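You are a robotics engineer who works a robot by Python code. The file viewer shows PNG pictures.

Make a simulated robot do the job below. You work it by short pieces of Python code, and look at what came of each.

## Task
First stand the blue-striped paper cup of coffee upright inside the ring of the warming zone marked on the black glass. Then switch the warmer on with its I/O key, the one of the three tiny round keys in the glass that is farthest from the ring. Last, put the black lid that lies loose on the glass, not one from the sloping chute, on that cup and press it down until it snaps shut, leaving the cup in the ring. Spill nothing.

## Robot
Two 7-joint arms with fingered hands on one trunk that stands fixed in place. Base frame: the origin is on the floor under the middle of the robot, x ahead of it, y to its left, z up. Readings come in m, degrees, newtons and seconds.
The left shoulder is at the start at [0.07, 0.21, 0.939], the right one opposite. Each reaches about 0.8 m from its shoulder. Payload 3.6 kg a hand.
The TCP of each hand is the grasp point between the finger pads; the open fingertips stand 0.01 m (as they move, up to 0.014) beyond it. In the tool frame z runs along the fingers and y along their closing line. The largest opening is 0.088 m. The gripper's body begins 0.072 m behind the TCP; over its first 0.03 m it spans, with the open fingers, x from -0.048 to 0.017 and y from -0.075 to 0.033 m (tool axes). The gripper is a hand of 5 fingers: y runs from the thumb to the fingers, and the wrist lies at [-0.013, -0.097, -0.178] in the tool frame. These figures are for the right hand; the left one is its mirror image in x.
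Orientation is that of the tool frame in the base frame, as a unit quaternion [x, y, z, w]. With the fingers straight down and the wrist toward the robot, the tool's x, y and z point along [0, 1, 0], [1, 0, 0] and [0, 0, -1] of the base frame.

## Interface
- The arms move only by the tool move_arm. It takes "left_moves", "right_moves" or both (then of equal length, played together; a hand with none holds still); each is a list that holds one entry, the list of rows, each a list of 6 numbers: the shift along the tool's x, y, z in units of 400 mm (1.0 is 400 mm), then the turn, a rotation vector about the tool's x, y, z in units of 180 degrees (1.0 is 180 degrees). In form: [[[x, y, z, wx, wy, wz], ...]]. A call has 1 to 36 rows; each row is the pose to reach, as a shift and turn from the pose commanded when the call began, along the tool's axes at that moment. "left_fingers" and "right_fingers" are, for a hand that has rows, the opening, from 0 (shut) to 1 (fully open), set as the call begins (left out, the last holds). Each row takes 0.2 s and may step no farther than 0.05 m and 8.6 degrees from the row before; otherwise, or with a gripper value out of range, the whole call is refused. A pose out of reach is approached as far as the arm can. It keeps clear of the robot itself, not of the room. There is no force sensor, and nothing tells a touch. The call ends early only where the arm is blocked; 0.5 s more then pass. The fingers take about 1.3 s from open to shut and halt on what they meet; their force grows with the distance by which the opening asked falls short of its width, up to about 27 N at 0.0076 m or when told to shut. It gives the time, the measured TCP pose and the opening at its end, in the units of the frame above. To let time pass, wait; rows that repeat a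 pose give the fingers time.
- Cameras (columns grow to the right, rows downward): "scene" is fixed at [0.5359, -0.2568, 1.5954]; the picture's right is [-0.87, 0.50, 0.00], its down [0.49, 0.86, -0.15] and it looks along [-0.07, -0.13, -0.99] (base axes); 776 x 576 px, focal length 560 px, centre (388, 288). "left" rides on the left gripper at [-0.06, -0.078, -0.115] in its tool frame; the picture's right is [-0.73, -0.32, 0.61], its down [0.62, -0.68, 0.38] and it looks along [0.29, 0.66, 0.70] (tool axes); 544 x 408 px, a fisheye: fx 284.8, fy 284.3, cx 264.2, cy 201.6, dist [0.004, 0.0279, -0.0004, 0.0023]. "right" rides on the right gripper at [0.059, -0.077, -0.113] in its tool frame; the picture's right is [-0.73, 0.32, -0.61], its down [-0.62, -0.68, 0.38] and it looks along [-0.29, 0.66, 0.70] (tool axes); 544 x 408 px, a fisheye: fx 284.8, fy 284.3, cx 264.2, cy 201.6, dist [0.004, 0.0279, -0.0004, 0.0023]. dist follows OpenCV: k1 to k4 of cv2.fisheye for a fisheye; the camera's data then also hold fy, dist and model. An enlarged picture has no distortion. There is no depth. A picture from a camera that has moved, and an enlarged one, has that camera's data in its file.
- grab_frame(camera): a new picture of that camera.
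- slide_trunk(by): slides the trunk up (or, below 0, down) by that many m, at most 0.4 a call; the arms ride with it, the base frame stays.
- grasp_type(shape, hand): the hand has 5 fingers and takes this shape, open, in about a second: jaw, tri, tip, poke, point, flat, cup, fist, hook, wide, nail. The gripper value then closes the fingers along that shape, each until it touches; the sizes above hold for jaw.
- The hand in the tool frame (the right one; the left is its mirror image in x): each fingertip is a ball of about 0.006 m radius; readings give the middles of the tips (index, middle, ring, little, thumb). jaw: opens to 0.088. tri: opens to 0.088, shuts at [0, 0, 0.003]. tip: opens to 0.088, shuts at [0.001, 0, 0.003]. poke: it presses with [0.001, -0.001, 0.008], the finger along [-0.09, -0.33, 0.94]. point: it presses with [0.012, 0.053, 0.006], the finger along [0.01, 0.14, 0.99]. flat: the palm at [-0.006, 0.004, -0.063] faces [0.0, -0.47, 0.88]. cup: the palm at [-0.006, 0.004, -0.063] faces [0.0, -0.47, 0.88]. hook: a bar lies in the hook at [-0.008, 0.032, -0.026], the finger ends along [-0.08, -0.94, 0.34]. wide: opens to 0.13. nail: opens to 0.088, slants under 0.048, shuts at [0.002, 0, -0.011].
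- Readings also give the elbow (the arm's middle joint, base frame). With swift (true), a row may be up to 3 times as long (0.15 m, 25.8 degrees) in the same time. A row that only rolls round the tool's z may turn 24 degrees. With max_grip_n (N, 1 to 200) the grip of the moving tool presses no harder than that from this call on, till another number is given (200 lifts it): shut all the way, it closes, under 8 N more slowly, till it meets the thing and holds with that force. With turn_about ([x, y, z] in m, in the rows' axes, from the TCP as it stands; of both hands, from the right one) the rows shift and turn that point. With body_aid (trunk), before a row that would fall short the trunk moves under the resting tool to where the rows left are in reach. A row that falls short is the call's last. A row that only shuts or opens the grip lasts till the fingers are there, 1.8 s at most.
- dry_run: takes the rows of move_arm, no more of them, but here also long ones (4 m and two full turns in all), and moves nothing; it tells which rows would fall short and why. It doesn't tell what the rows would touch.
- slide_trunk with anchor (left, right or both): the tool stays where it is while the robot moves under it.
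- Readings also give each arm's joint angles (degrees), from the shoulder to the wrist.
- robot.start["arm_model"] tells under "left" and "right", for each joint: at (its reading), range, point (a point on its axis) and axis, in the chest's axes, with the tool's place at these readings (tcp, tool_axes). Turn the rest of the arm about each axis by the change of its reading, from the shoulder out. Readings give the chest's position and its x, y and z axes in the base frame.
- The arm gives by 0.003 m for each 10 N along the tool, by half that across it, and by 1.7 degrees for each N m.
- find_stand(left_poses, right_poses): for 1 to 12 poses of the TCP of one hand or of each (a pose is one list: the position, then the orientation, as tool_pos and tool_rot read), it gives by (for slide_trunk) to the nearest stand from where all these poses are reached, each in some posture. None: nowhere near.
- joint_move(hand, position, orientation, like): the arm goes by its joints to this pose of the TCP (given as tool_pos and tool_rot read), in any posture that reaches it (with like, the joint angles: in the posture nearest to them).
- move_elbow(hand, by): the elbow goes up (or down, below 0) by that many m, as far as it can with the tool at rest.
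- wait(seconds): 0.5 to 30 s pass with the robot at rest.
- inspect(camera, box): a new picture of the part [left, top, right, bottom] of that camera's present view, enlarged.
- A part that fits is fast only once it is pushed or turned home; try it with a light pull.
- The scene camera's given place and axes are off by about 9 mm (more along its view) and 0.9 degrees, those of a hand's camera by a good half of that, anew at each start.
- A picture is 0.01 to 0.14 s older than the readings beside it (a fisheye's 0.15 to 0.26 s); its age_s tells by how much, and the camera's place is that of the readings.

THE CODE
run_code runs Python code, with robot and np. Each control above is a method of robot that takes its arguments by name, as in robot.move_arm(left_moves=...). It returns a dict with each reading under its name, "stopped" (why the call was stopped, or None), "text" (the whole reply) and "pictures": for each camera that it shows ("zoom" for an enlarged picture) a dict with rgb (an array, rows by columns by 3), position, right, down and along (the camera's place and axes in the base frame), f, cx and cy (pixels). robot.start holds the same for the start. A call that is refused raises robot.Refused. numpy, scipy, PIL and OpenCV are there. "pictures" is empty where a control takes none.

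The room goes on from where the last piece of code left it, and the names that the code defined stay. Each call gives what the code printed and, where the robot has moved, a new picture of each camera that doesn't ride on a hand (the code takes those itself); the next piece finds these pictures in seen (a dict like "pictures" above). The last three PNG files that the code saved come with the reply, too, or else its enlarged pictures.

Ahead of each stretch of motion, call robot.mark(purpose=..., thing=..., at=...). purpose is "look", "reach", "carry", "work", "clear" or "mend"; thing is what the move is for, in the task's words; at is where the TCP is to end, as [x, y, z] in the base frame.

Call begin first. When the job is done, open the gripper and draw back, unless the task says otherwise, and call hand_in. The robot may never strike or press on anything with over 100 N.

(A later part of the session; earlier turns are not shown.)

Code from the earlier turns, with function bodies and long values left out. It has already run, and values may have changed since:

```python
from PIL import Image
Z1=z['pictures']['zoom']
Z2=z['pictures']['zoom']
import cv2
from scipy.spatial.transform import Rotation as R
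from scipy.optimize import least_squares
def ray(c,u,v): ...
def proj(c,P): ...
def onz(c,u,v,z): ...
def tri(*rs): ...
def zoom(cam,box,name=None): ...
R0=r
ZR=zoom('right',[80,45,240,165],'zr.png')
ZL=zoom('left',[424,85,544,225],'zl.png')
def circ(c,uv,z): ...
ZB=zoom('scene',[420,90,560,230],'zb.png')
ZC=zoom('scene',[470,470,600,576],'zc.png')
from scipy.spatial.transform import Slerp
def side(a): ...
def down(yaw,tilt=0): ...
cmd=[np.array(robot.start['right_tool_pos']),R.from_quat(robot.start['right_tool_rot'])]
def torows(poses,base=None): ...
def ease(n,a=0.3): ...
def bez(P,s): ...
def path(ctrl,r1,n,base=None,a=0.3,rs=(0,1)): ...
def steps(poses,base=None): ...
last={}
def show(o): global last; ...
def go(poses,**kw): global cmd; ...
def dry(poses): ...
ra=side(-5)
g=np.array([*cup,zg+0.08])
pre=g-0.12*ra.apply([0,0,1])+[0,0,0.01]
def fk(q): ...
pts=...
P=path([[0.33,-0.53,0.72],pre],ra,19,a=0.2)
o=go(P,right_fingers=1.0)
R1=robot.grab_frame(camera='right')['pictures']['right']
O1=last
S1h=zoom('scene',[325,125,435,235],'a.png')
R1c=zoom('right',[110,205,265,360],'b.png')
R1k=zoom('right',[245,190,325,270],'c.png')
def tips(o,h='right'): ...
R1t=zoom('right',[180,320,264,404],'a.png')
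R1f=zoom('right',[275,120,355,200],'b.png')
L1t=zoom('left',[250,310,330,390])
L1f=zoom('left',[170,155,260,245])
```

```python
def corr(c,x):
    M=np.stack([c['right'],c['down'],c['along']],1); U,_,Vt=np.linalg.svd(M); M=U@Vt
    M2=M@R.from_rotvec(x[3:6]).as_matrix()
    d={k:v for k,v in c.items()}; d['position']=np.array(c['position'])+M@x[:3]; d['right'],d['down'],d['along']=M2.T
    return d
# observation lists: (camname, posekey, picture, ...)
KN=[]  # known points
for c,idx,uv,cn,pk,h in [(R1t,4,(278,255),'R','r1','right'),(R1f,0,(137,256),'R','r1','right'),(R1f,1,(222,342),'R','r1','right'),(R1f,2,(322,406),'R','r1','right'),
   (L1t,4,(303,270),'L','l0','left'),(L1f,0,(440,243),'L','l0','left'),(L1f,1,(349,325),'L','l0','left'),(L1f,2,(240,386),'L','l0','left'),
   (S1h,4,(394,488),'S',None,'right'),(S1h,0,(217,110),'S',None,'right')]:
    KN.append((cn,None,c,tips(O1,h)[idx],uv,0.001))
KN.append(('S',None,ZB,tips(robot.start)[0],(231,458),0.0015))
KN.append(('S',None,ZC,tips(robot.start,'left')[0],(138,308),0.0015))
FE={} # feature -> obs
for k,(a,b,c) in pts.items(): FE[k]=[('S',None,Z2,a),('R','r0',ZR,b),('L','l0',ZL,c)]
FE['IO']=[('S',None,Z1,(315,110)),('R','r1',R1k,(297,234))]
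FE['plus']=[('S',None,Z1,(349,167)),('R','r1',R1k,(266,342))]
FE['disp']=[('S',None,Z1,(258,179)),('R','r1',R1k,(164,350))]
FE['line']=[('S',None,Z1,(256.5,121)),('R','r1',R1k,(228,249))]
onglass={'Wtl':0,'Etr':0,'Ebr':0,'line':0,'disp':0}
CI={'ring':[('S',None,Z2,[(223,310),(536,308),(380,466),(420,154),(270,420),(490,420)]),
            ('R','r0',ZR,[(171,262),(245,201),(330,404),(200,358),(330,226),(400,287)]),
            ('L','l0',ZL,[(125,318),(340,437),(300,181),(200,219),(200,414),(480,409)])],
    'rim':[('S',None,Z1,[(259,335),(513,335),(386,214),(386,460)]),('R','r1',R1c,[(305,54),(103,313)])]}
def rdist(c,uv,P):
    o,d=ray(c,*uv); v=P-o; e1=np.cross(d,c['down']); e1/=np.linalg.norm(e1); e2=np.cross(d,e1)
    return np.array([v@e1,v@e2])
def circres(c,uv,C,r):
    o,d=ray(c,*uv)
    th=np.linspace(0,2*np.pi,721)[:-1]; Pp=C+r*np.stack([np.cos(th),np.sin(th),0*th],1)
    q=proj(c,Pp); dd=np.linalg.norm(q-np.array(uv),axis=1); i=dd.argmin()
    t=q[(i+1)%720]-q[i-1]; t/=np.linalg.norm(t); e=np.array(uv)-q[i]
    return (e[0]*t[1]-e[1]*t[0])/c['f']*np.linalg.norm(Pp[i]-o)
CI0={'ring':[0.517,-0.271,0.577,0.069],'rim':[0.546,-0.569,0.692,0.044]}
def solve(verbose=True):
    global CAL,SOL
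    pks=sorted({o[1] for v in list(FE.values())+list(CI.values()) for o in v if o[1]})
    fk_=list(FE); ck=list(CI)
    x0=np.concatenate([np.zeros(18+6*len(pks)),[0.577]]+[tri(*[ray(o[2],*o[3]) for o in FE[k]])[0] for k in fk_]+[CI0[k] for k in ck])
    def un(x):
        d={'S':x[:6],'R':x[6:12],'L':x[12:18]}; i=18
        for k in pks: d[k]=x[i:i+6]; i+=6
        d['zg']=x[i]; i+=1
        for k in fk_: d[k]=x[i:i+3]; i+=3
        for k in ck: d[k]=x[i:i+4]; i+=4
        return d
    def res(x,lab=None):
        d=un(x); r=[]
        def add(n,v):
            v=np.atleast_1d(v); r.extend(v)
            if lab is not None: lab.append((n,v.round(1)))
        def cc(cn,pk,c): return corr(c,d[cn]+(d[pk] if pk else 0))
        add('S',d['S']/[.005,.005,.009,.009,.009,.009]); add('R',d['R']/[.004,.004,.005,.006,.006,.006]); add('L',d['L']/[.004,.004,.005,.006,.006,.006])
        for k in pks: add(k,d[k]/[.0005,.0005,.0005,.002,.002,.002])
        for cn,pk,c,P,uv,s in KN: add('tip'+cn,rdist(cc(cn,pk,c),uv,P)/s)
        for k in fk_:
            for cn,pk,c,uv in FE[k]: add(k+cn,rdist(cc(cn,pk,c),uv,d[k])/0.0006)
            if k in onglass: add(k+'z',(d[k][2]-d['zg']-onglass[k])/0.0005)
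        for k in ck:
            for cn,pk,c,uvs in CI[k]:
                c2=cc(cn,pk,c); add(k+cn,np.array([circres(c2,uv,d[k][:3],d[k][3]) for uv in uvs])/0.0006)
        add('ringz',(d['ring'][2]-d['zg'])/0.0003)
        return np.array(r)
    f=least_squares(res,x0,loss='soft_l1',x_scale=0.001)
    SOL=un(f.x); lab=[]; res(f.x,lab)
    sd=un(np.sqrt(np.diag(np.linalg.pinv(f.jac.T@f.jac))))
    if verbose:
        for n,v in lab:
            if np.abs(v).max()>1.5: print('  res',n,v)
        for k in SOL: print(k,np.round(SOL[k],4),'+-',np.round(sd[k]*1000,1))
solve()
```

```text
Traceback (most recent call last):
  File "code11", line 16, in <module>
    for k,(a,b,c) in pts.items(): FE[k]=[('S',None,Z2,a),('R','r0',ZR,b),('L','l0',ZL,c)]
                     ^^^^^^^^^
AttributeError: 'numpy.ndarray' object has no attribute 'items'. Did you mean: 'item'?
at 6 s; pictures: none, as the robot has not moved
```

```python
pts={'Wtl':((376,528),(239,163),(66,353)),'Etr':((571,416),(112,224),(242,481)),'Ebr':((579,434),(97,208),(224,495)),'hole':((340,235),(369,323),(412,220))}
FE={}
for k,(a,b,c) in pts.items(): FE[k]=[('S',None,Z2,a),('R','r0',ZR,b),('L','l0',ZL,c)]
FE['IO']=[('S',None,Z1,(315,110)),('R','r1',R1k,(297,234))]
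FE['plus']=[('S',None,Z1,(349,167)),('R','r1',R1k,(266,342))]
FE['disp']=[('S',None,Z1,(258,179)),('R','r1',R1k,(164,350))]
FE['line']=[('S',None,Z1,(256.5,121)),('R','r1',R1k,(228,249))]
onglass={'Wtl':0,'Etr':0,'Ebr':0,'line':0,'disp':0}
CI={'ring':[('S',None,Z2,[(223,310),(536,308),(380,466),(420,154),(270,420),(490,420)]),
            ('R','r0',ZR,[(171,262),(245,201),(330,404),(200,358),(330,226),(400,287)]),
            ('L','l0',ZL,[(125,318),(340,437),(300,181),(200,219),(200,414),(480,409)])],
    'rim':[('S',None,Z1,[(259,335),(513,335),(386,214),(386,460)]),('R','r1',R1c,[(305,54),(103,313)])]}
def rdist(c,uv,P):
    o,d=ray(c,*uv); v=P-o; e1=np.cross(d,c['down']); e1/=np.linalg.norm(e1); e2=np.cross(d,e1)
    return np.array([v@e1,v@e2])
TH=np.linspace(0,2*np.pi,721)[:-1]
def circres(c,uv,C,r):
    o=c['position']
    Pp=C+r*np.stack([np.cos(TH),np.sin(TH),0*TH],1)
    q=proj(c,Pp); dd=np.linalg.norm(q-np.array(uv),axis=1); i=dd.argmin()
    t=q[(i+1)%720]-q[i-1]; t/=np.linalg.norm(t); e=np.array(uv)-q[i]
    return (e[0]*t[1]-e[1]*t[0])/c['f']*np.linalg.norm(Pp[i]-o)
CI0={'ring':[0.517,-0.271,0.577,0.069],'rim':[0.546,-0.569,0.692,0.044]}
def solve(verbose=True):
    global CAL,SOL
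    pks=sorted({o[1] for v in list(FE.values())+list(CI.values()) for o in v if o[1]})
    fk_=list(FE); ck=list(CI)
    x0=np.concatenate([np.zeros(18+6*len(pks)),[0.577]]+[tri(*[ray(o[2],*o[3]) for o in FE[k]])[0] for k in fk_]+[CI0[k] for k in ck])
    def un(x):
        d={'S':x[:6],'R':x[6:12],'L':x[12:18]}; i=18
        for k in pks: d[k]=x[i:i+6]; i+=6
        d['zg']=x[i]; i+=1
        for k in fk_: d[k]=x[i:i+3]; i+=3
        for k in ck: d[k]=x[i:i+4]; i+=4
        return d
    def res(x,lab=None):
        d=un(x); r=[]
        def add(n,v):
            v=np.atleast_1d(v); r.extend(v)
            if lab is not None: lab.append((n,v.round(1)))
        def cc(cn,pk,c): return corr(c,d[cn]+(d[pk] if pk else 0))
        add('S',d['S']/[.005,.005,.009,.009,.009,.009]); add('R',d['R']/[.004,.004,.005,.006,.006,.006]); add('L',d['L']/[.004,.004,.005,.006,.006,.006])
        for k in pks: add(k,d[k]/[.0005,.0005,.0005,.002,.002,.002])
        for cn,pk,c,P,uv,s in KN: add('tip'+cn,rdist(cc(cn,pk,c),uv,P)/s)
        for k in fk_:
            for cn,pk,c,uv in FE[k]: add(k+cn,rdist(cc(cn,pk,c),uv,d[k])/0.0006)
            if k in onglass: add(k+'z',(d[k][2]-d['zg']-onglass[k])/0.0005)
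        for k in ck:
            for cn,pk,c,uvs in CI[k]:
                c2=cc(cn,pk,c); add(k+cn,np.array([circres(c2,uv,d[k][:3],d[k][3]) for uv in uvs])/0.0006)
        add('ringz',(d['ring'][2]-d['zg'])/0.0003)
        return np.array(r)
    f=least_squares(res,x0,loss='soft_l1',x_scale=0.001,max_nfev=40)
    SOL=un(f.x); lab=[]; res(f.x,lab)
    sd=un(np.sqrt(np.diag(np.linalg.pinv(f.jac.T@f.jac))))
    if verbose:
        for n,v in lab:
            if np.abs(v).max()>1.5: print('  res',n,v)
        for k in SOL: print(k,np.round(SOL[k],4),'+-',np.round(sd[k]*1000,1))
np.set_printoptions(suppress=True,linewidth=150)
solve()
```

```text
res R [ 1.1  0.9 -2.9 -0.1 -0.8  0.2]
  res L [-0.1 -1.   0.6  0.7  1.7 -0.5]
  res ringR [  1.   -0.2   0.2 -17.8   0.8  -0.4]
  res ringL [ 0.   0.2 -1.   1.7 -3.5  0.4]
S [ 0.0012  0.0012 -0.012  -0.0012 -0.0024 -0.0008] +- [3.9 3.6 2.4 3.7 4.3 2.8]
R [ 0.0044  0.0036 -0.0144 -0.0008 -0.0048  0.0015] +- [1.1 1.  1.5 4.  4.4 3.8]
L [-0.0006 -0.0041  0.003   0.0044  0.0104 -0.0027] +- [1.3 1.3 2.  5.8 6.3 3.5]
l0 [ 0.0001 -0.0001 -0.0001  0.0007  0.0007 -0.0003] +- [0.5 0.5 0.5 2.1 2.1 2. ]
r0 [-0.0002 -0.     -0.0001  0.0005 -0.0019 -0.0003] +- [0.5 0.5 0.5 1.9 2.8 2. ]
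r1 [ 0.0001 -0.      0.     -0.0002  0.0003  0.0001] +- [0.5 0.5 0.5 1.8 2.  2. ]
zg 0.5815 +- 1.7
Wtl [ 0.5696 -0.1853  0.5816] +- [1.4 0.9 1.7]
Etr [ 0.4717 -0.1854  0.5815] +- [1.3 0.9 1.7]
Ebr [ 0.472  -0.1765  0.5817] +- [1.3 1.  1.7]
hole [ 0.5203 -0.3028  0.6012] +- [1.2 0.8 1.7]
IO [ 0.5311 -0.7047  0.5815] +- [1.3 1.7 1.7]
plus [ 0.5305 -0.677   0.5816] +- [1.2 1.6 1.7]
disp [ 0.5643 -0.6906  0.5816] +- [1.3 1.6 1.7]
line [ 0.5534 -0.7124  0.5815] +- [1.3 1.7 1.7]
ring [ 0.5202 -0.2682  0.5814  0.0694] +- [1.2 0.8 1.7 0.3]
rim [ 0.5491 -0.5694  0.6942  0.0446] +- [1.  1.  1.4 0.3]
at 6 s; pictures: none, as the robot has not moved
```

```python
CI['ring'][1]=('R','r0',ZR,[(171,262),(245,201),(330,404),(330,226),(400,287)])
CI['ring'][2]=('L','l0',ZL,[(125,318),(340,437),(300,181),(200,219),(480,409)])
solve(False); zg=float(SOL['zg']); print(zg,SOL['rim'],SOL['ring'],SOL['R'])
def C(c,n): return corr(c,SOL[n])
print('base',circ(C(Z1,'S'),[(400,488),(440,496),(480,484),(505,455),(514,420)],zg))
print('lid',circ(C(Z2,'S'),[(196,165),(404,165),(300,61),(300,269)],zg+0.003))
cup=SOL['rim'][:2].copy()
g=np.array([*cup,zg+0.08])
P=path([g],ra,7,a=0.4); print(steps(P))
o=go(P)
R2=robot.grab_frame(camera='right')['pictures']['right']; Image.fromarray(R2['rgb']).resize((1088,816),Image.LANCZOS).save('a.png')
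S2=zoom('scene',[245,145,375,275],'b.png')
O2=last
```

```text
0.581716503642483 [ 0.54917964 -0.56931175  0.69443383  0.04455776] [ 0.52041632 -0.26823177  0.58165538  0.06930327] [ 0.00430807  0.00370295 -0.01457328 -0.0003538  -0.00448127  0.00174997]
base (array([ 0.5496, -0.5677,  0.0299]), 0.0003)
lid (array([ 0.5201, -0.3398,  0.0463]), 0.0)
(np.float64(0.029359037640079404), np.float64(1.5902773407317584e-15))
t 7.9 stopped None pos [ 0.5484 -0.5691  0.6625] err mm [-0.8  0.2  0.8] rot err [-0.16  0.09  0.14] w 0.1301
 joints [16.4, 2.6, 47.0, 82.4, 34.7, -7.6, 45.2] elbow [0.1743, -0.2469, 0.6525] chest [0.0028, -0.0013, 0.9389]
 tips [[0.0048, 0.07, -0.0114], [-0.0089, 0.0699, -0.0107], [-0.0231, 0.0712, -0.0139], [-0.0395, 0.0652, -0.0316], [0.0005, -0.0712, -0.013]]
at 8 s; pictures: scene, a.png, b.png
```

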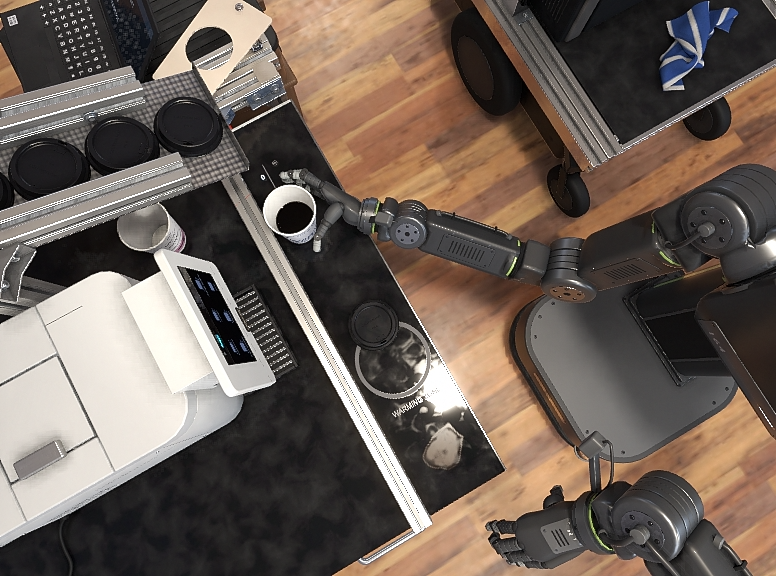

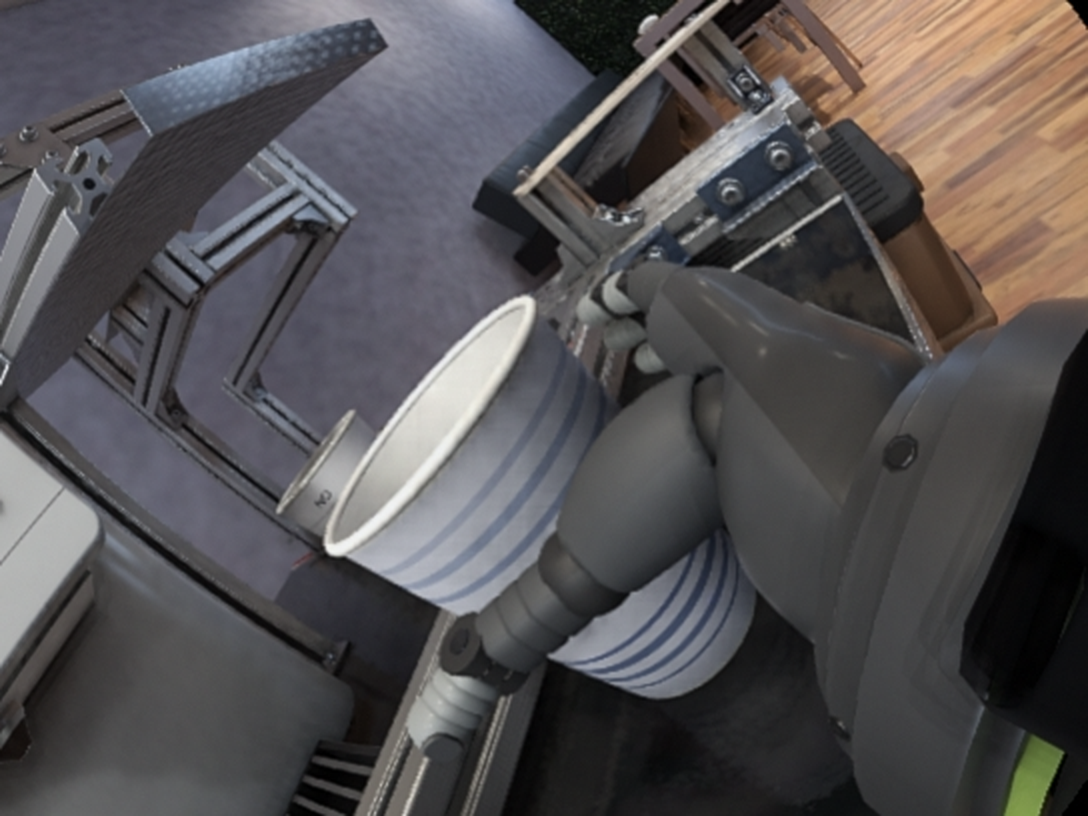

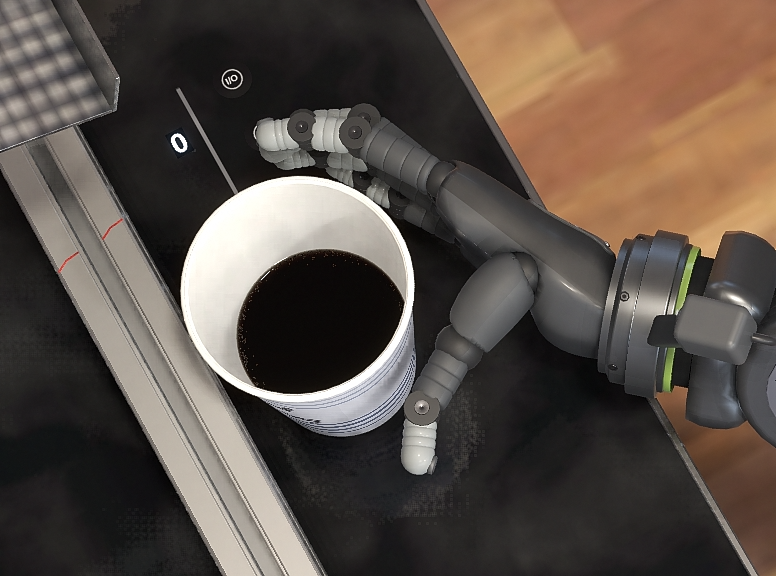

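```python
def ringpts(Cc,r,n=72,rot=None):
    t=np.linspace(0,2*np.pi,n,endpoint=False); Q=r*np.stack([np.cos(t),np.sin(t),0*t],1)
    return np.array(Cc)+(Q if rot is None else rot.apply(Q))
def overlay(c,groups,name,s=1,gain=1.0):
    im=cv2.resize(c['rgb'],None,fx=s,fy=s,interpolation=cv2.INTER_CUBIC)
    if gain!=1: im=(255*(im/255.)**(1/gain)).astype(np.uint8)
    im=np.ascontiguousarray(im)
    cols=[(255,0,0),(0,255,0),(0,200,255),(255,255,0),(255,0,255)]
    for i,Pp in enumerate(groups):
        for u,v in proj(c,Pp):
            if abs(u)<5000 and abs(v)<5000: cv2.circle(im,(int(round(u*s)),int(round(v*s))),1,cols[i%5],-1)
    Image.fromarray(im).save(name)
R2c=zoom('right',[150,140,390,380])
overlay(C(R2c,'R'),[ringpts(SOL['rim'][:3],SOL['rim'][3]),ringpts([*cup,zg],0.03),tips(O2)],'a.png',s=2)
print(proj(C(S2,'S'),tips(O2)))
```

```text
[[267.5266036  139.79761776]
 [272.47499864 152.36955235]
 [284.96069599 158.10190678]
 [337.2944981  166.59979163]
 [417.26419099 458.0376999 ]]
at 8 s; pictures: a.png
```

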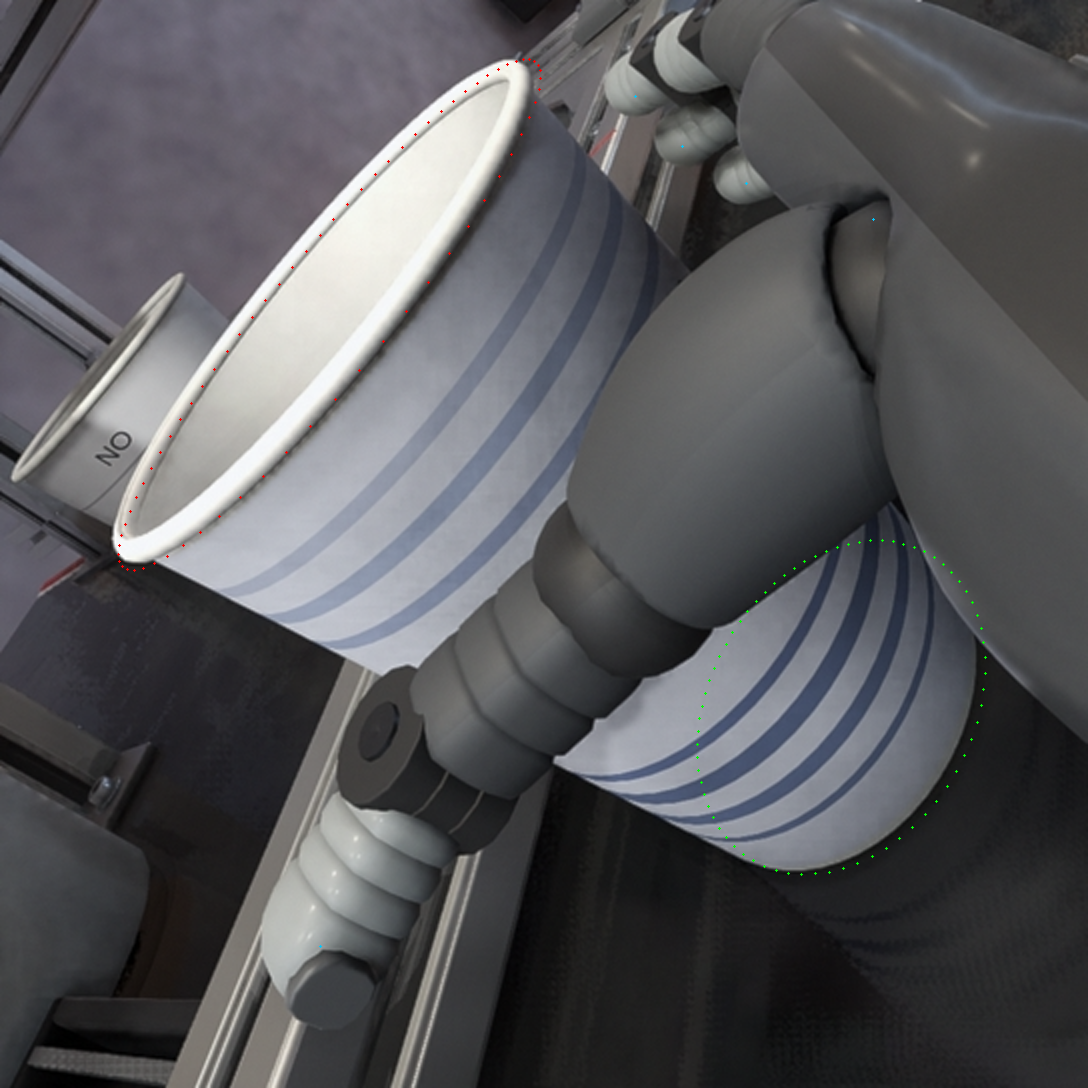

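```python
o=go([tuple(cmd)],right_fingers=0.0,max_grip_n=8)
print(o['text'])
R3c=zoom('right',[150,140,390,380])
overlay(C(R3c,'R'),[ringpts(SOL['rim'][:3],SOL['rim'][3]),ringpts([*cup,zg],0.03),tips(last)],'a.png',s=2)
S3=zoom('scene',[245,145,375,275],'b.png'); O3=last
```

```text
t 11.0 stopped None pos [ 0.5482 -0.5693  0.6622] err mm [-1.   0.   0.5] rot err [-0.23  0.25  0.06] w 0.074
 joints [16.4, 2.6, 47.1, 82.4, 34.6, -7.6, 45.1] elbow [0.1749, -0.2425, 0.6501] chest [0.0028, -0.0013, 0.9389]
 tips [[0.0052, 0.0402, 0.0041], [-0.009, 0.0387, 0.0028], [-0.0242, 0.038, -0.0003], [-0.0357, 0.0373, -0.0103], [0.0006, -0.0447, 0.0023]]
clock: 11.0
left_tool_pos: [0.4753, -0.0092, 0.8416]
left_tool_rot: [0.707, 0.707, 0.001, -0.002]
left_grip_width: 0.0879
left_shape: jaw
left_fingertips: [[-0.005, 0.0485, 0.0021], [0.009, 0.0505, 0.0029], [0.0231, 0.0502, 0.0002], [0.0356, 0.0478, -0.016], [-0.0005, -0.0497, 0.0006]]
left_joint angles: [115.3, 20.6, -100.9, 113.6, 73.7, -81.0, 95.3]
left_elbow: [0.3384, 0.2883, 1.0618]
right_tool_pos: [0.5482, -0.5693, 0.6622]
right_tool_rot: [0.708, -0.029, 0.705, 0.032]
right_grip_width: 0.074
right_shape: wide
right_fingertips: [[0.0052, 0.0402, 0.0041], [-0.009, 0.0387, 0.0028], [-0.0242, 0.038, -0.0003], [-0.0357, 0.0373, -0.0103], [0.0006, -0.0447, 0.0023]]
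right_joint angles: [16.4, 2.6, 47.1, 82.4, 34.6, -7.6, 45.1]
right_elbow: [0.1749, -0.2425, 0.6501]
right joints allow a turn about the tool's z of: [130.0, -90.0]
trunk travel left (down, up): [-0.475, 0.465]
chest position: [0.0028, -0.0013, 0.9389]
chest axes: [[1.0, 0.0, -0.0026], [0.0, 1.0, 0.0009], [0.0026, -0.0009, 1.0]]
at 11 s; pictures: scene, a.png, b.png
```

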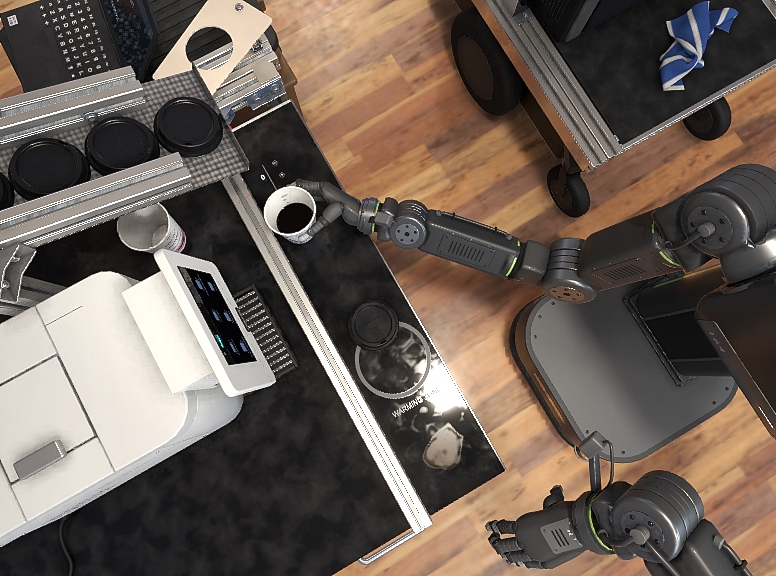

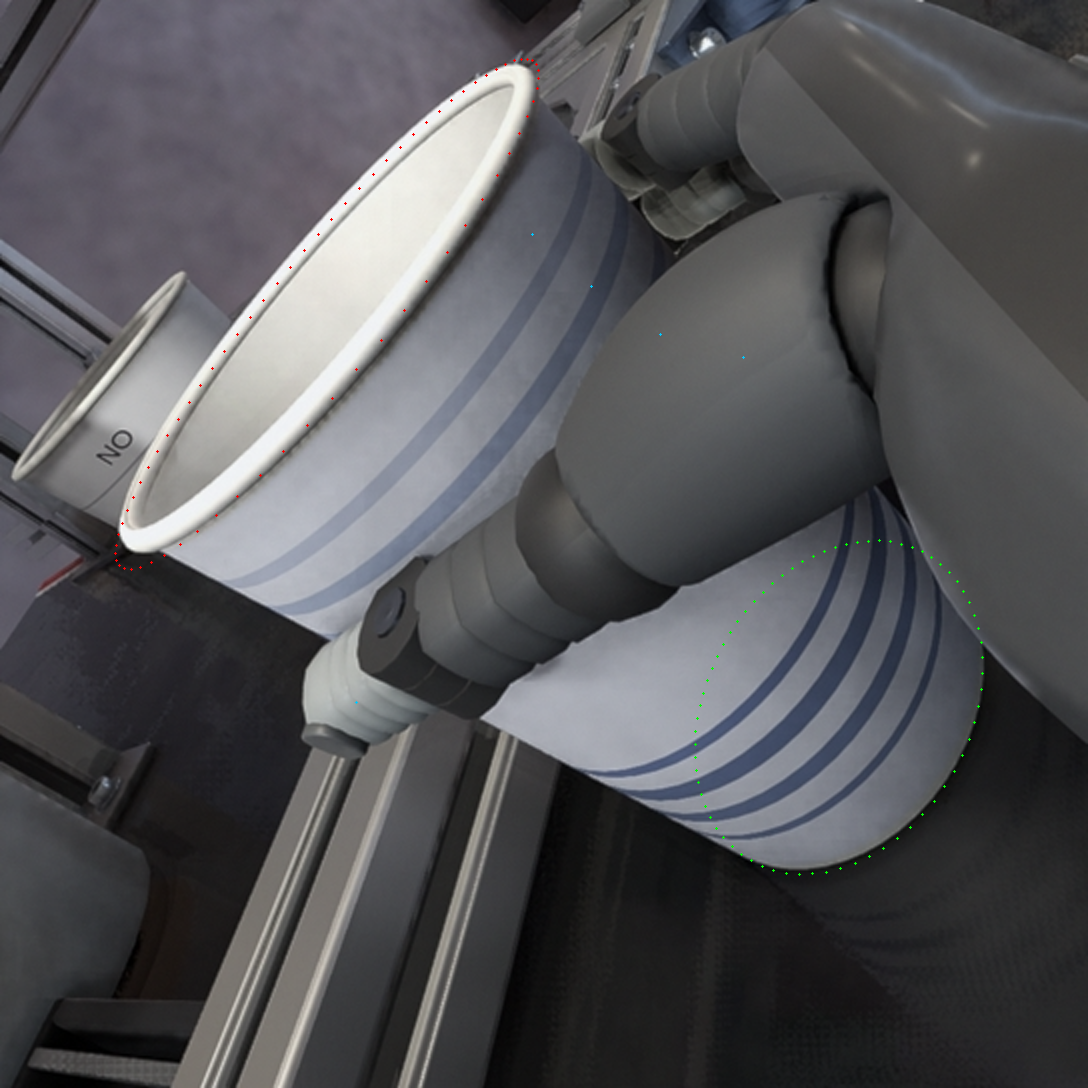

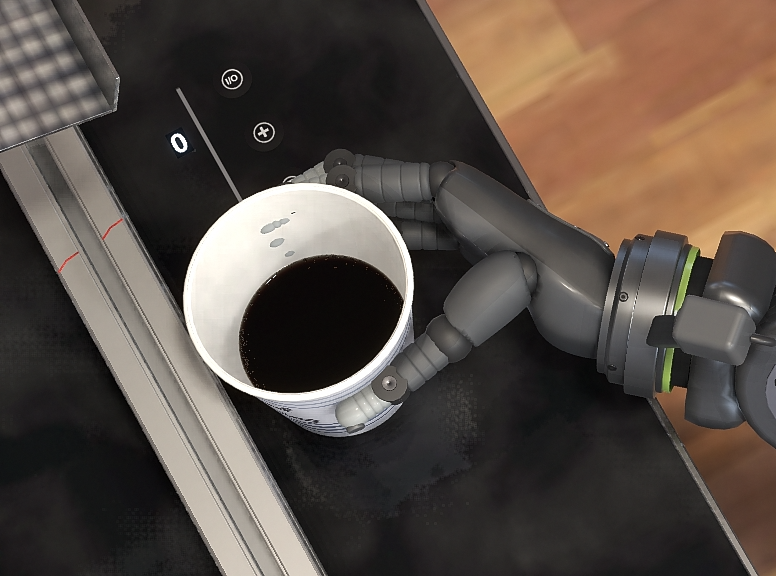

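```python
ring=SOL['ring'][:2].copy()
tgt=ring+[0,0.014]
rb=side(15)
put=np.array([*tgt,g[2]])
robot.mark(purpose='carry',thing='blue-striped paper cup of coffee',at=[float(x) for x in put])
def arc(ctrl,r1,n,base=None,a=0.3,rs=(0,1)):
    p0,r0=base or cmd
    ss=np.linspace(0,1,400); Q=np.array([bez([p0,*ctrl],s) for s in ss]); L=np.r_[0,np.cumsum(np.linalg.norm(np.diff(Q,axis=0),axis=1))]; L/=L[-1]
    sl=Slerp([0,1],R.concatenate([r0,r1]))
    def sm(x): x=float(np.clip(x,0,1)); return x
    return [(np.array([np.interp(s,L,Q[:,i]) for i in range(3)]),sl(sm((s-rs[0])/(rs[1]-rs[0])))) for s in ease(n,a)]
P=arc([g+[0,0,0.06],g+[-0.01,0.02,0.06],put+[0,-0.01,0.065],put+[0,0,0.065],put+[0,0,0.012]],rb,20,a=0.4,rs=(0.1,0.9)); print(steps(P))
print(np.array([p for p,r in P]).round(3))
o=go(P)
O4=last
R4c=zoom('right',[150,140,390,380])
pc=np.array(O4['right_tool_pos'])
off=np.array([*cup,zg])-np.array(O3['right_tool_pos'])
offT=R.from_quat(O3['right_tool_rot']).inv().apply(off)
r4=R.from_quat(O4['right_tool_rot']); b4=pc+r4.apply(offT); print('base',b4)
overlay(C(R4c,'R'),[ringpts(b4+[0,0,0.113],0.0446),ringpts(b4,0.03),ringpts([*ring,zg],0.0693)],'a.png',s=2)
S4=zoom('scene',[325,285,465,425],'b.png')
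L4=zoom('left',[424,40,544,225],'c.png')
```

```text
(np.float64(0.030959630407876238), np.float64(2.083333333333337))
[[ 0.549 -0.569  0.664]
 [ 0.549 -0.569  0.669]
 [ 0.549 -0.568  0.679]
 [ 0.548 -0.562  0.691]
 [ 0.546 -0.549  0.702]
 [ 0.543 -0.529  0.709]
 [ 0.54  -0.504  0.714]
 [ 0.538 -0.476  0.717]
 [ 0.535 -0.445  0.719]
 [ 0.532 -0.414  0.721]
 [ 0.53  -0.383  0.721]
 [ 0.527 -0.352  0.72 ]
 [ 0.525 -0.323  0.719]
 [ 0.523 -0.299  0.716]
 [ 0.522 -0.278  0.711]
 [ 0.521 -0.263  0.702]
 [ 0.52  -0.256  0.691]
 [ 0.52  -0.254  0.681]
 [ 0.52  -0.254  0.676]
 [ 0.52  -0.254  0.674]]
t 16.7 stopped None pos [ 0.5206 -0.2529  0.6749] err mm [0.2 1.3 1.2] rot err [-0.16 -0.02  0.11] w 0.0705
 joints [-12.7, 0.6, -1.3, 114.1, -65.1, -25.8, 153.0] elbow [0.0297, -0.214, 0.6367] chest [0.0025, -0.0008, 0.9388]
 tips [[0.0054, 0.0372, 0.0041], [-0.0103, 0.0362, 0.0033], [-0.0237, 0.0349, -0.0001], [-0.0357, 0.0349, -0.0092], [0.0002, -0.0432, 0.0026]]
base [ 0.52177649 -0.25237206  0.59442087]
at 17 s; pictures: scene, a.png, b.png, c.png
```

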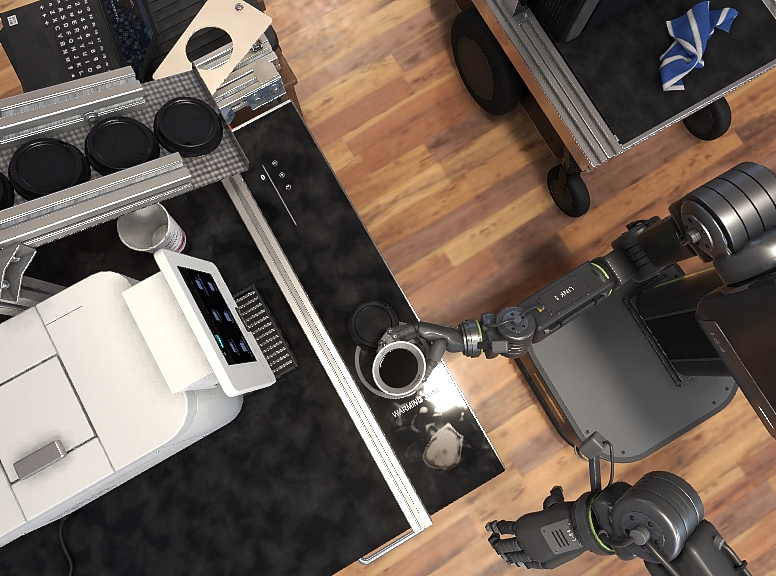

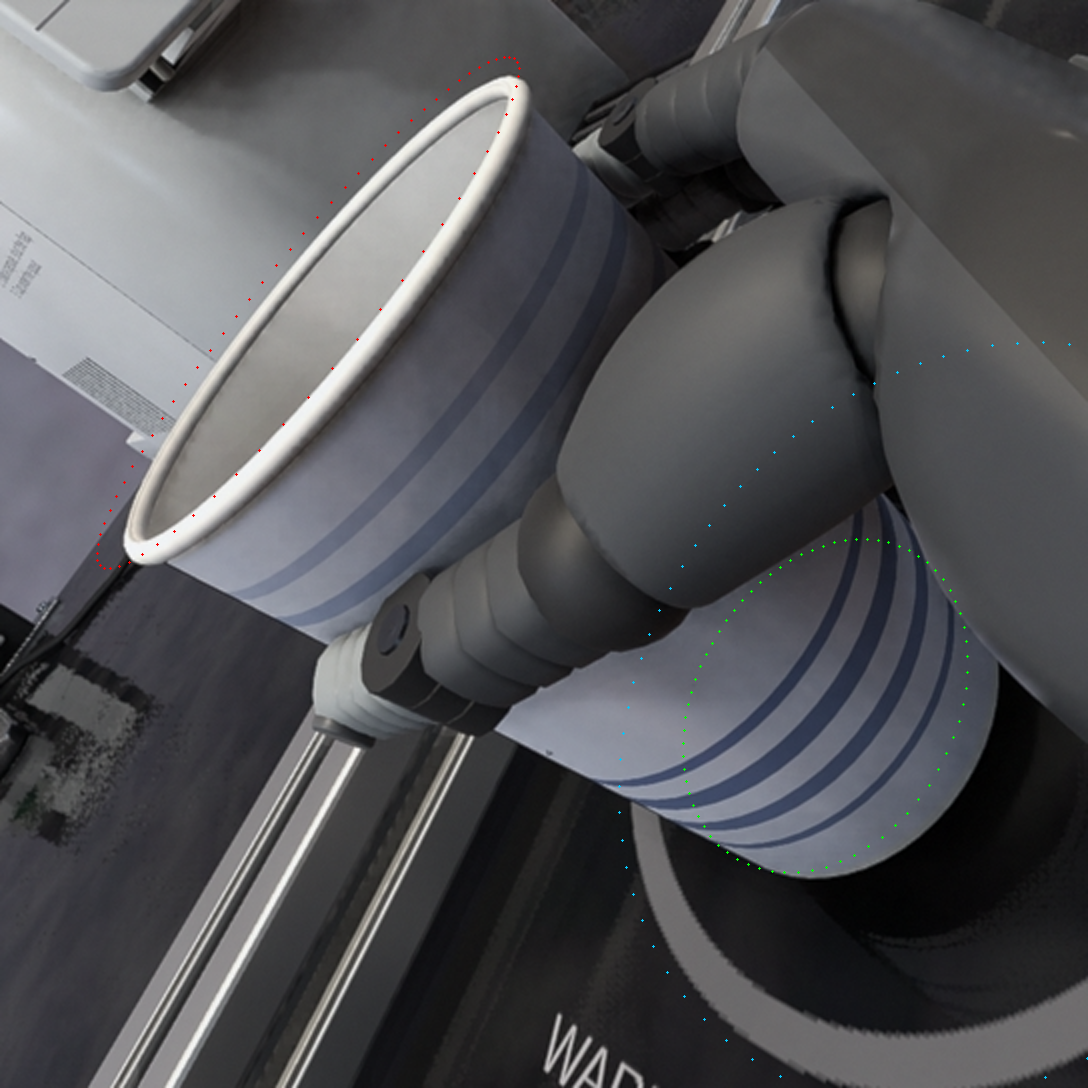

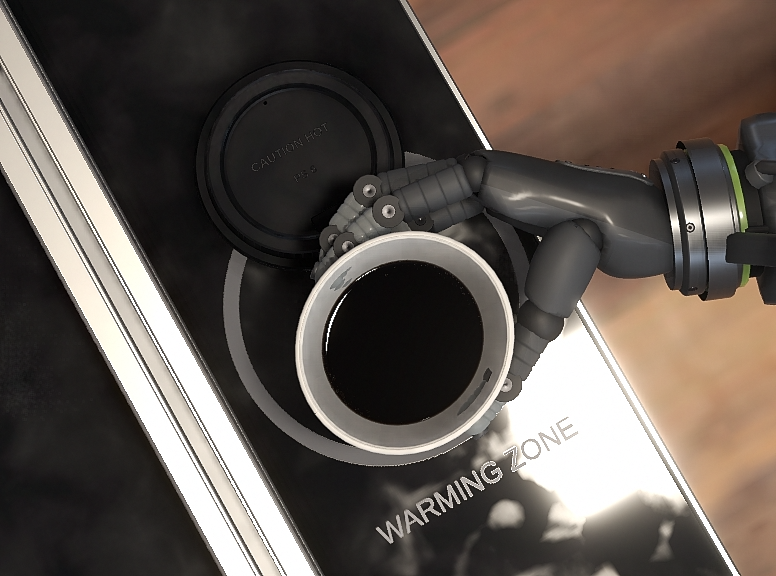

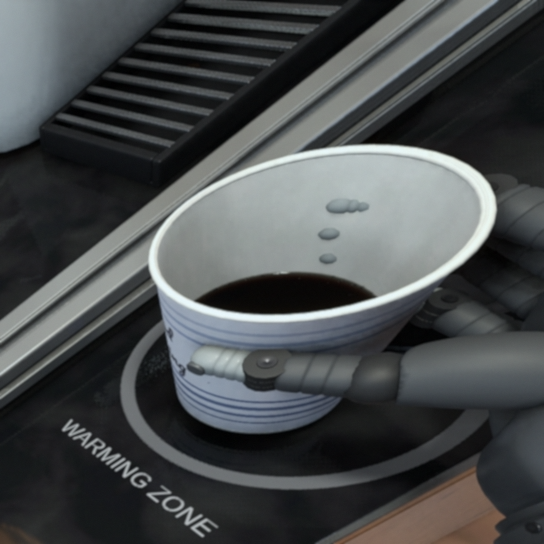

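```python
o=robot.grab_frame(camera='right'); print(o['text'])
def camInTool(c,o):
    r=R.from_quat(o['right_tool_rot']); return r.inv().apply(c['position']-np.array(o['right_tool_pos'])).round(4), r.inv().apply(c['along']).round(4), r.inv().apply(c['right']).round(4)
print(camInTool(R4c,O4)); print(camInTool(o['pictures']['right'],O4)); print(camInTool(R3c,O3)); print(camInTool(R2c,O2)); print(camInTool(R1,O1)); print(camInTool(R0,robot.start))
print('rim',circ(C(S4,'S'),[(295,343),(515,343),(405,231),(405,454)],0.707))
R4d=zoom('right',[150,140,390,380])
overlay(C(R4d,'R'),[ringpts(b4+[0,0,0.113],0.0446),ringpts(b4,0.03),ringpts([*ring,zg],0.0693)],'a.png',s=2)
overlay(C(L4,'L'),[ringpts(b4+[0,0,0.113],0.0446),ringpts(b4,0.03),ringpts([*ring,zg],0.0693)],'b.png',s=2)
```

```text
taken
(array([ 0.0586, -0.0755, -0.1129]), array([-0.2931,  0.656 ,  0.6956]), array([-0.7249,  0.3219, -0.6091]))
(array([ 0.0586, -0.0755, -0.1129]), array([-0.2931,  0.656 ,  0.6956]), array([-0.7249,  0.3219, -0.6091]))
(array([ 0.0598, -0.076 , -0.1121]), array([-0.29  ,  0.6554,  0.6974]), array([-0.7269,  0.3232, -0.6059]))
(array([ 0.0599, -0.076 , -0.112 ]), array([-0.2903,  0.6562,  0.6965]), array([-0.7257,  0.3234, -0.6072]))
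(array([ 0.0593, -0.0773, -0.1113]), array([-0.2909,  0.6568,  0.6957]), array([-0.7258,  0.3224, -0.6077]))
(array([ 0.0573, -0.0737, -0.1131]), array([-0.2902,  0.6559,  0.6969]), array([-0.7249,  0.3247, -0.6074]))
rim (array([ 0.5207, -0.2495,  0.0426]), 0.0001)
at 17 s; pictures: a.png, b.png
```

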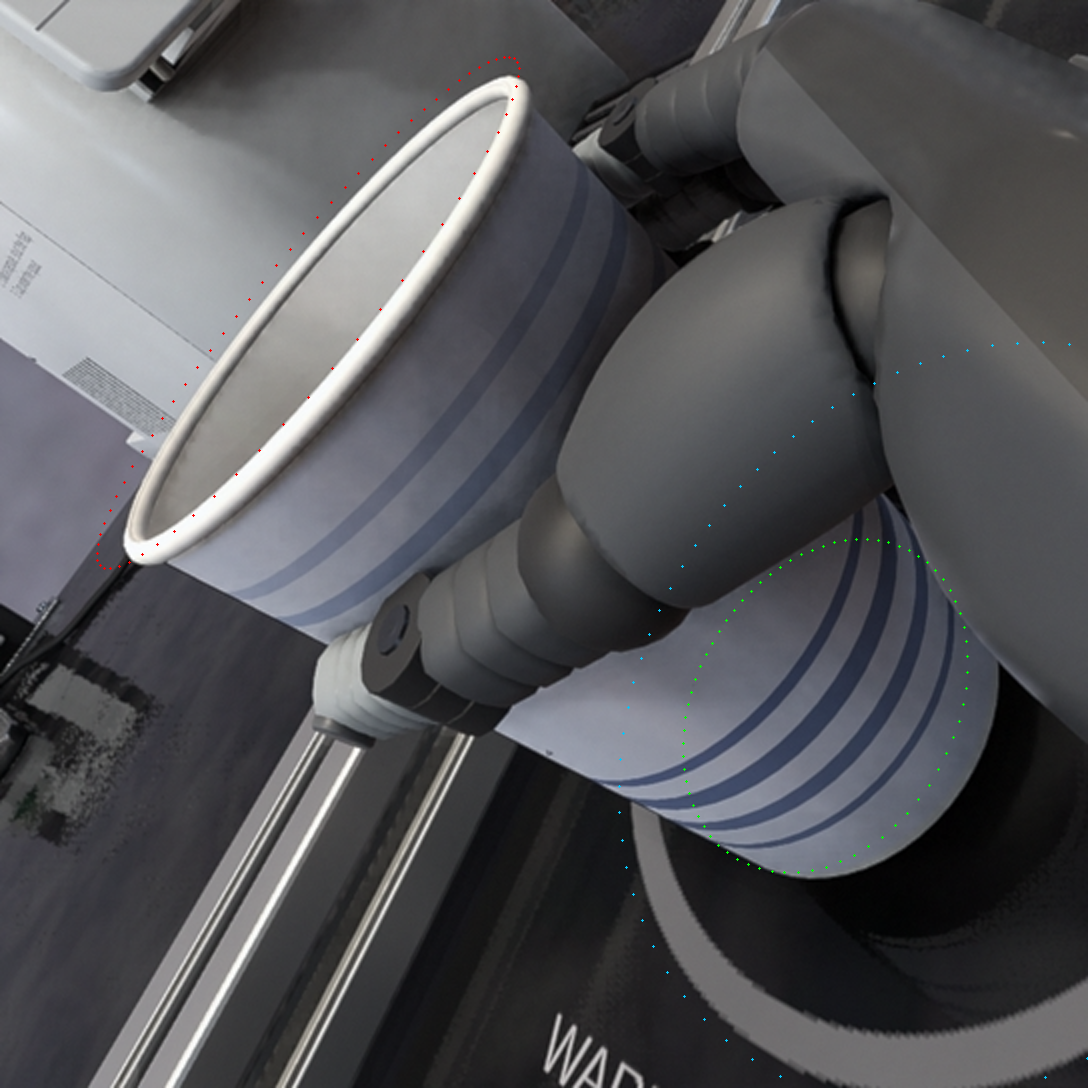

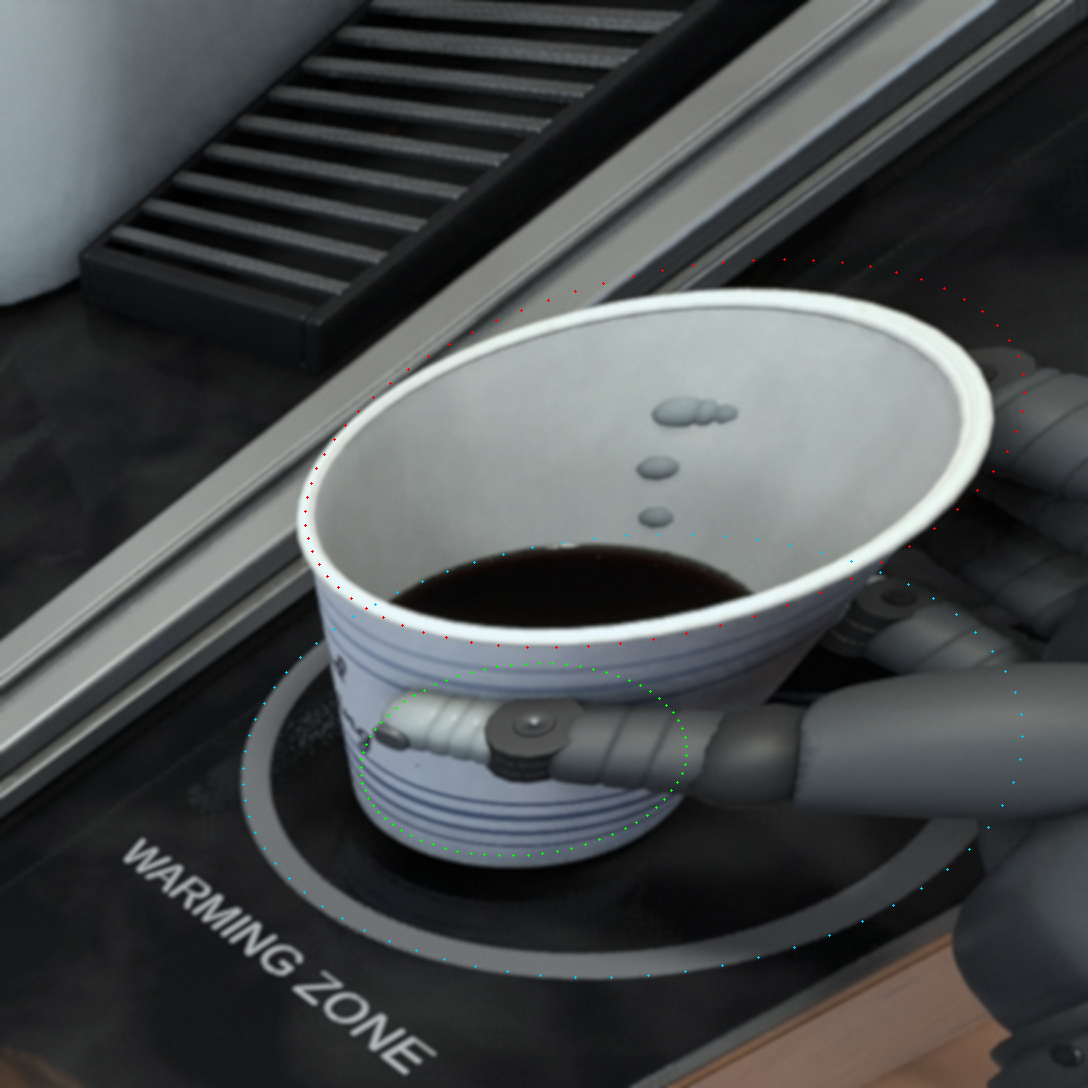

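```python
def nominal(c,o,h='right'):
    r=R.from_quat(o[h+'_tool_rot']); s=1 if h=='right' else -1
    al=np.array([-0.2909*s,0.6561,0.6964]); ri=np.array([-0.7256,0.3231*s,-0.6075*s]); ri=ri-al*(al@ri); ri/=np.linalg.norm(ri); al/=np.linalg.norm(al)
    d=dict(c); d['position']=np.array(o[h+'_tool_pos'])+r.apply([0.059*s,-0.0765,-0.1125]); d['along']=r.apply(al); d['right']=r.apply(ri); d['down']=np.cross(d['along'],d['right'])
    return d
for nm,c in (('given',R4d),('nominal',nominal(R4d,O4))):
    c=C(c,'R')
    print(nm,[round(circres(c,np.array(uv)/2,np.array([*ring,zg]),0.0693)*1000,1) for uv in [(633,830),(680,985),(790,1072),(1088,1062)]], onz(c,543/2,1062/2,zg),SOL['Wtl'])
cl=C(L4,'L'); cr=C(R4d,'R')
def fitc(obs,x0,fixr=None):
    f=least_squares(lambda x:[circres(c,np.array(uv),x[:3],fixr or x[3])*1000 for c,uvs in obs for uv in uvs]+[(x[3]-x0[3])*10],x0,x_scale=0.001)
    return f.x.round(4),f.fun.round(1)
print(fitc([(cl,np.array([(362,805),(420,850),(520,868),(600,855),(660,820)])/2),(cr,np.array([(770,870),(820,878),(900,850),(970,775),(998,690)])/2)],[*b4,0.03]))
print(fitc([(cl,np.array([(297,515),(530,645),(995,410),(745,289),(450,355),(850,580)])/2),(C(S4,'S'),[(295,343),(515,343),(405,231),(405,454)])],[*(b4+[0,0,0.113]),0.043]))
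```

```text
given [np.float64(2.9), np.float64(0.7), np.float64(1.4), np.float64(-0.8)] [ 0.56536636 -0.18003019  0.5817165 ] [ 0.56976068 -0.18525698  0.58177862]
nominal [np.float64(1.3), np.float64(-0.9), np.float64(0.0), np.float64(-0.9)] [ 0.5667872  -0.17886409  0.5817165 ] [ 0.56976068 -0.18525698  0.58177862]
(array([ 0.5223, -0.2547,  0.5897,  0.0324]), array([-0.8, -0.7, -1.4, -1.5,  0.6,  1.6,  1.4,  0.8,  0.3,  0.3,  0. ]))
(array([ 0.5209, -0.2492,  0.7072,  0.0431]), array([-2.3,  3. , -1.1,  2.7, -0.5, -0.7,  0.5,  0.5, -0.1,  0.9,  0. ]))
at 17 s; pictures: none, as the robot has not moved
```

```python
put=np.array([tgt[0],tgt[1]-0.002,0.6618])
P=path([put],rb,4,a=0.45)
o=go(P); O5=last
L5=zoom('left',[424,40,544,225]); R5=zoom('right',[150,140,390,380])
b5=np.array([*put[:2],zg])
overlay(C(L5,'L'),[ringpts(b5+[0,0,0.113],0.043),ringpts(b5,0.03)],'b.png',s=2,gain=1.4)
overlay(C(nominal(R5,O5),'R'),[ringpts(b5+[0,0,0.113],0.043),ringpts(b5,0.03)],'a.png',s=2,gain=1.4)
```

```text
t 17.8 stopped None pos [ 0.5205 -0.2559  0.6629] err mm [0.1 0.3 1.1] rot err [-0.1   0.15  0.03] w 0.0703
 joints [-12.9, -0.6, 0.2, 112.1, -68.6, -23.2, 156.2] elbow [0.0306, -0.2059, 0.6332] chest [0.0024, -0.0008, 0.9388]
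 tips [[0.0054, 0.0372, 0.0041], [-0.0103, 0.0362, 0.0033], [-0.0237, 0.0349, -0.0001], [-0.0357, 0.0349, -0.0092], [0.0002, -0.0432, 0.0026]]
at 18 s; pictures: scene, b.png, a.png
```

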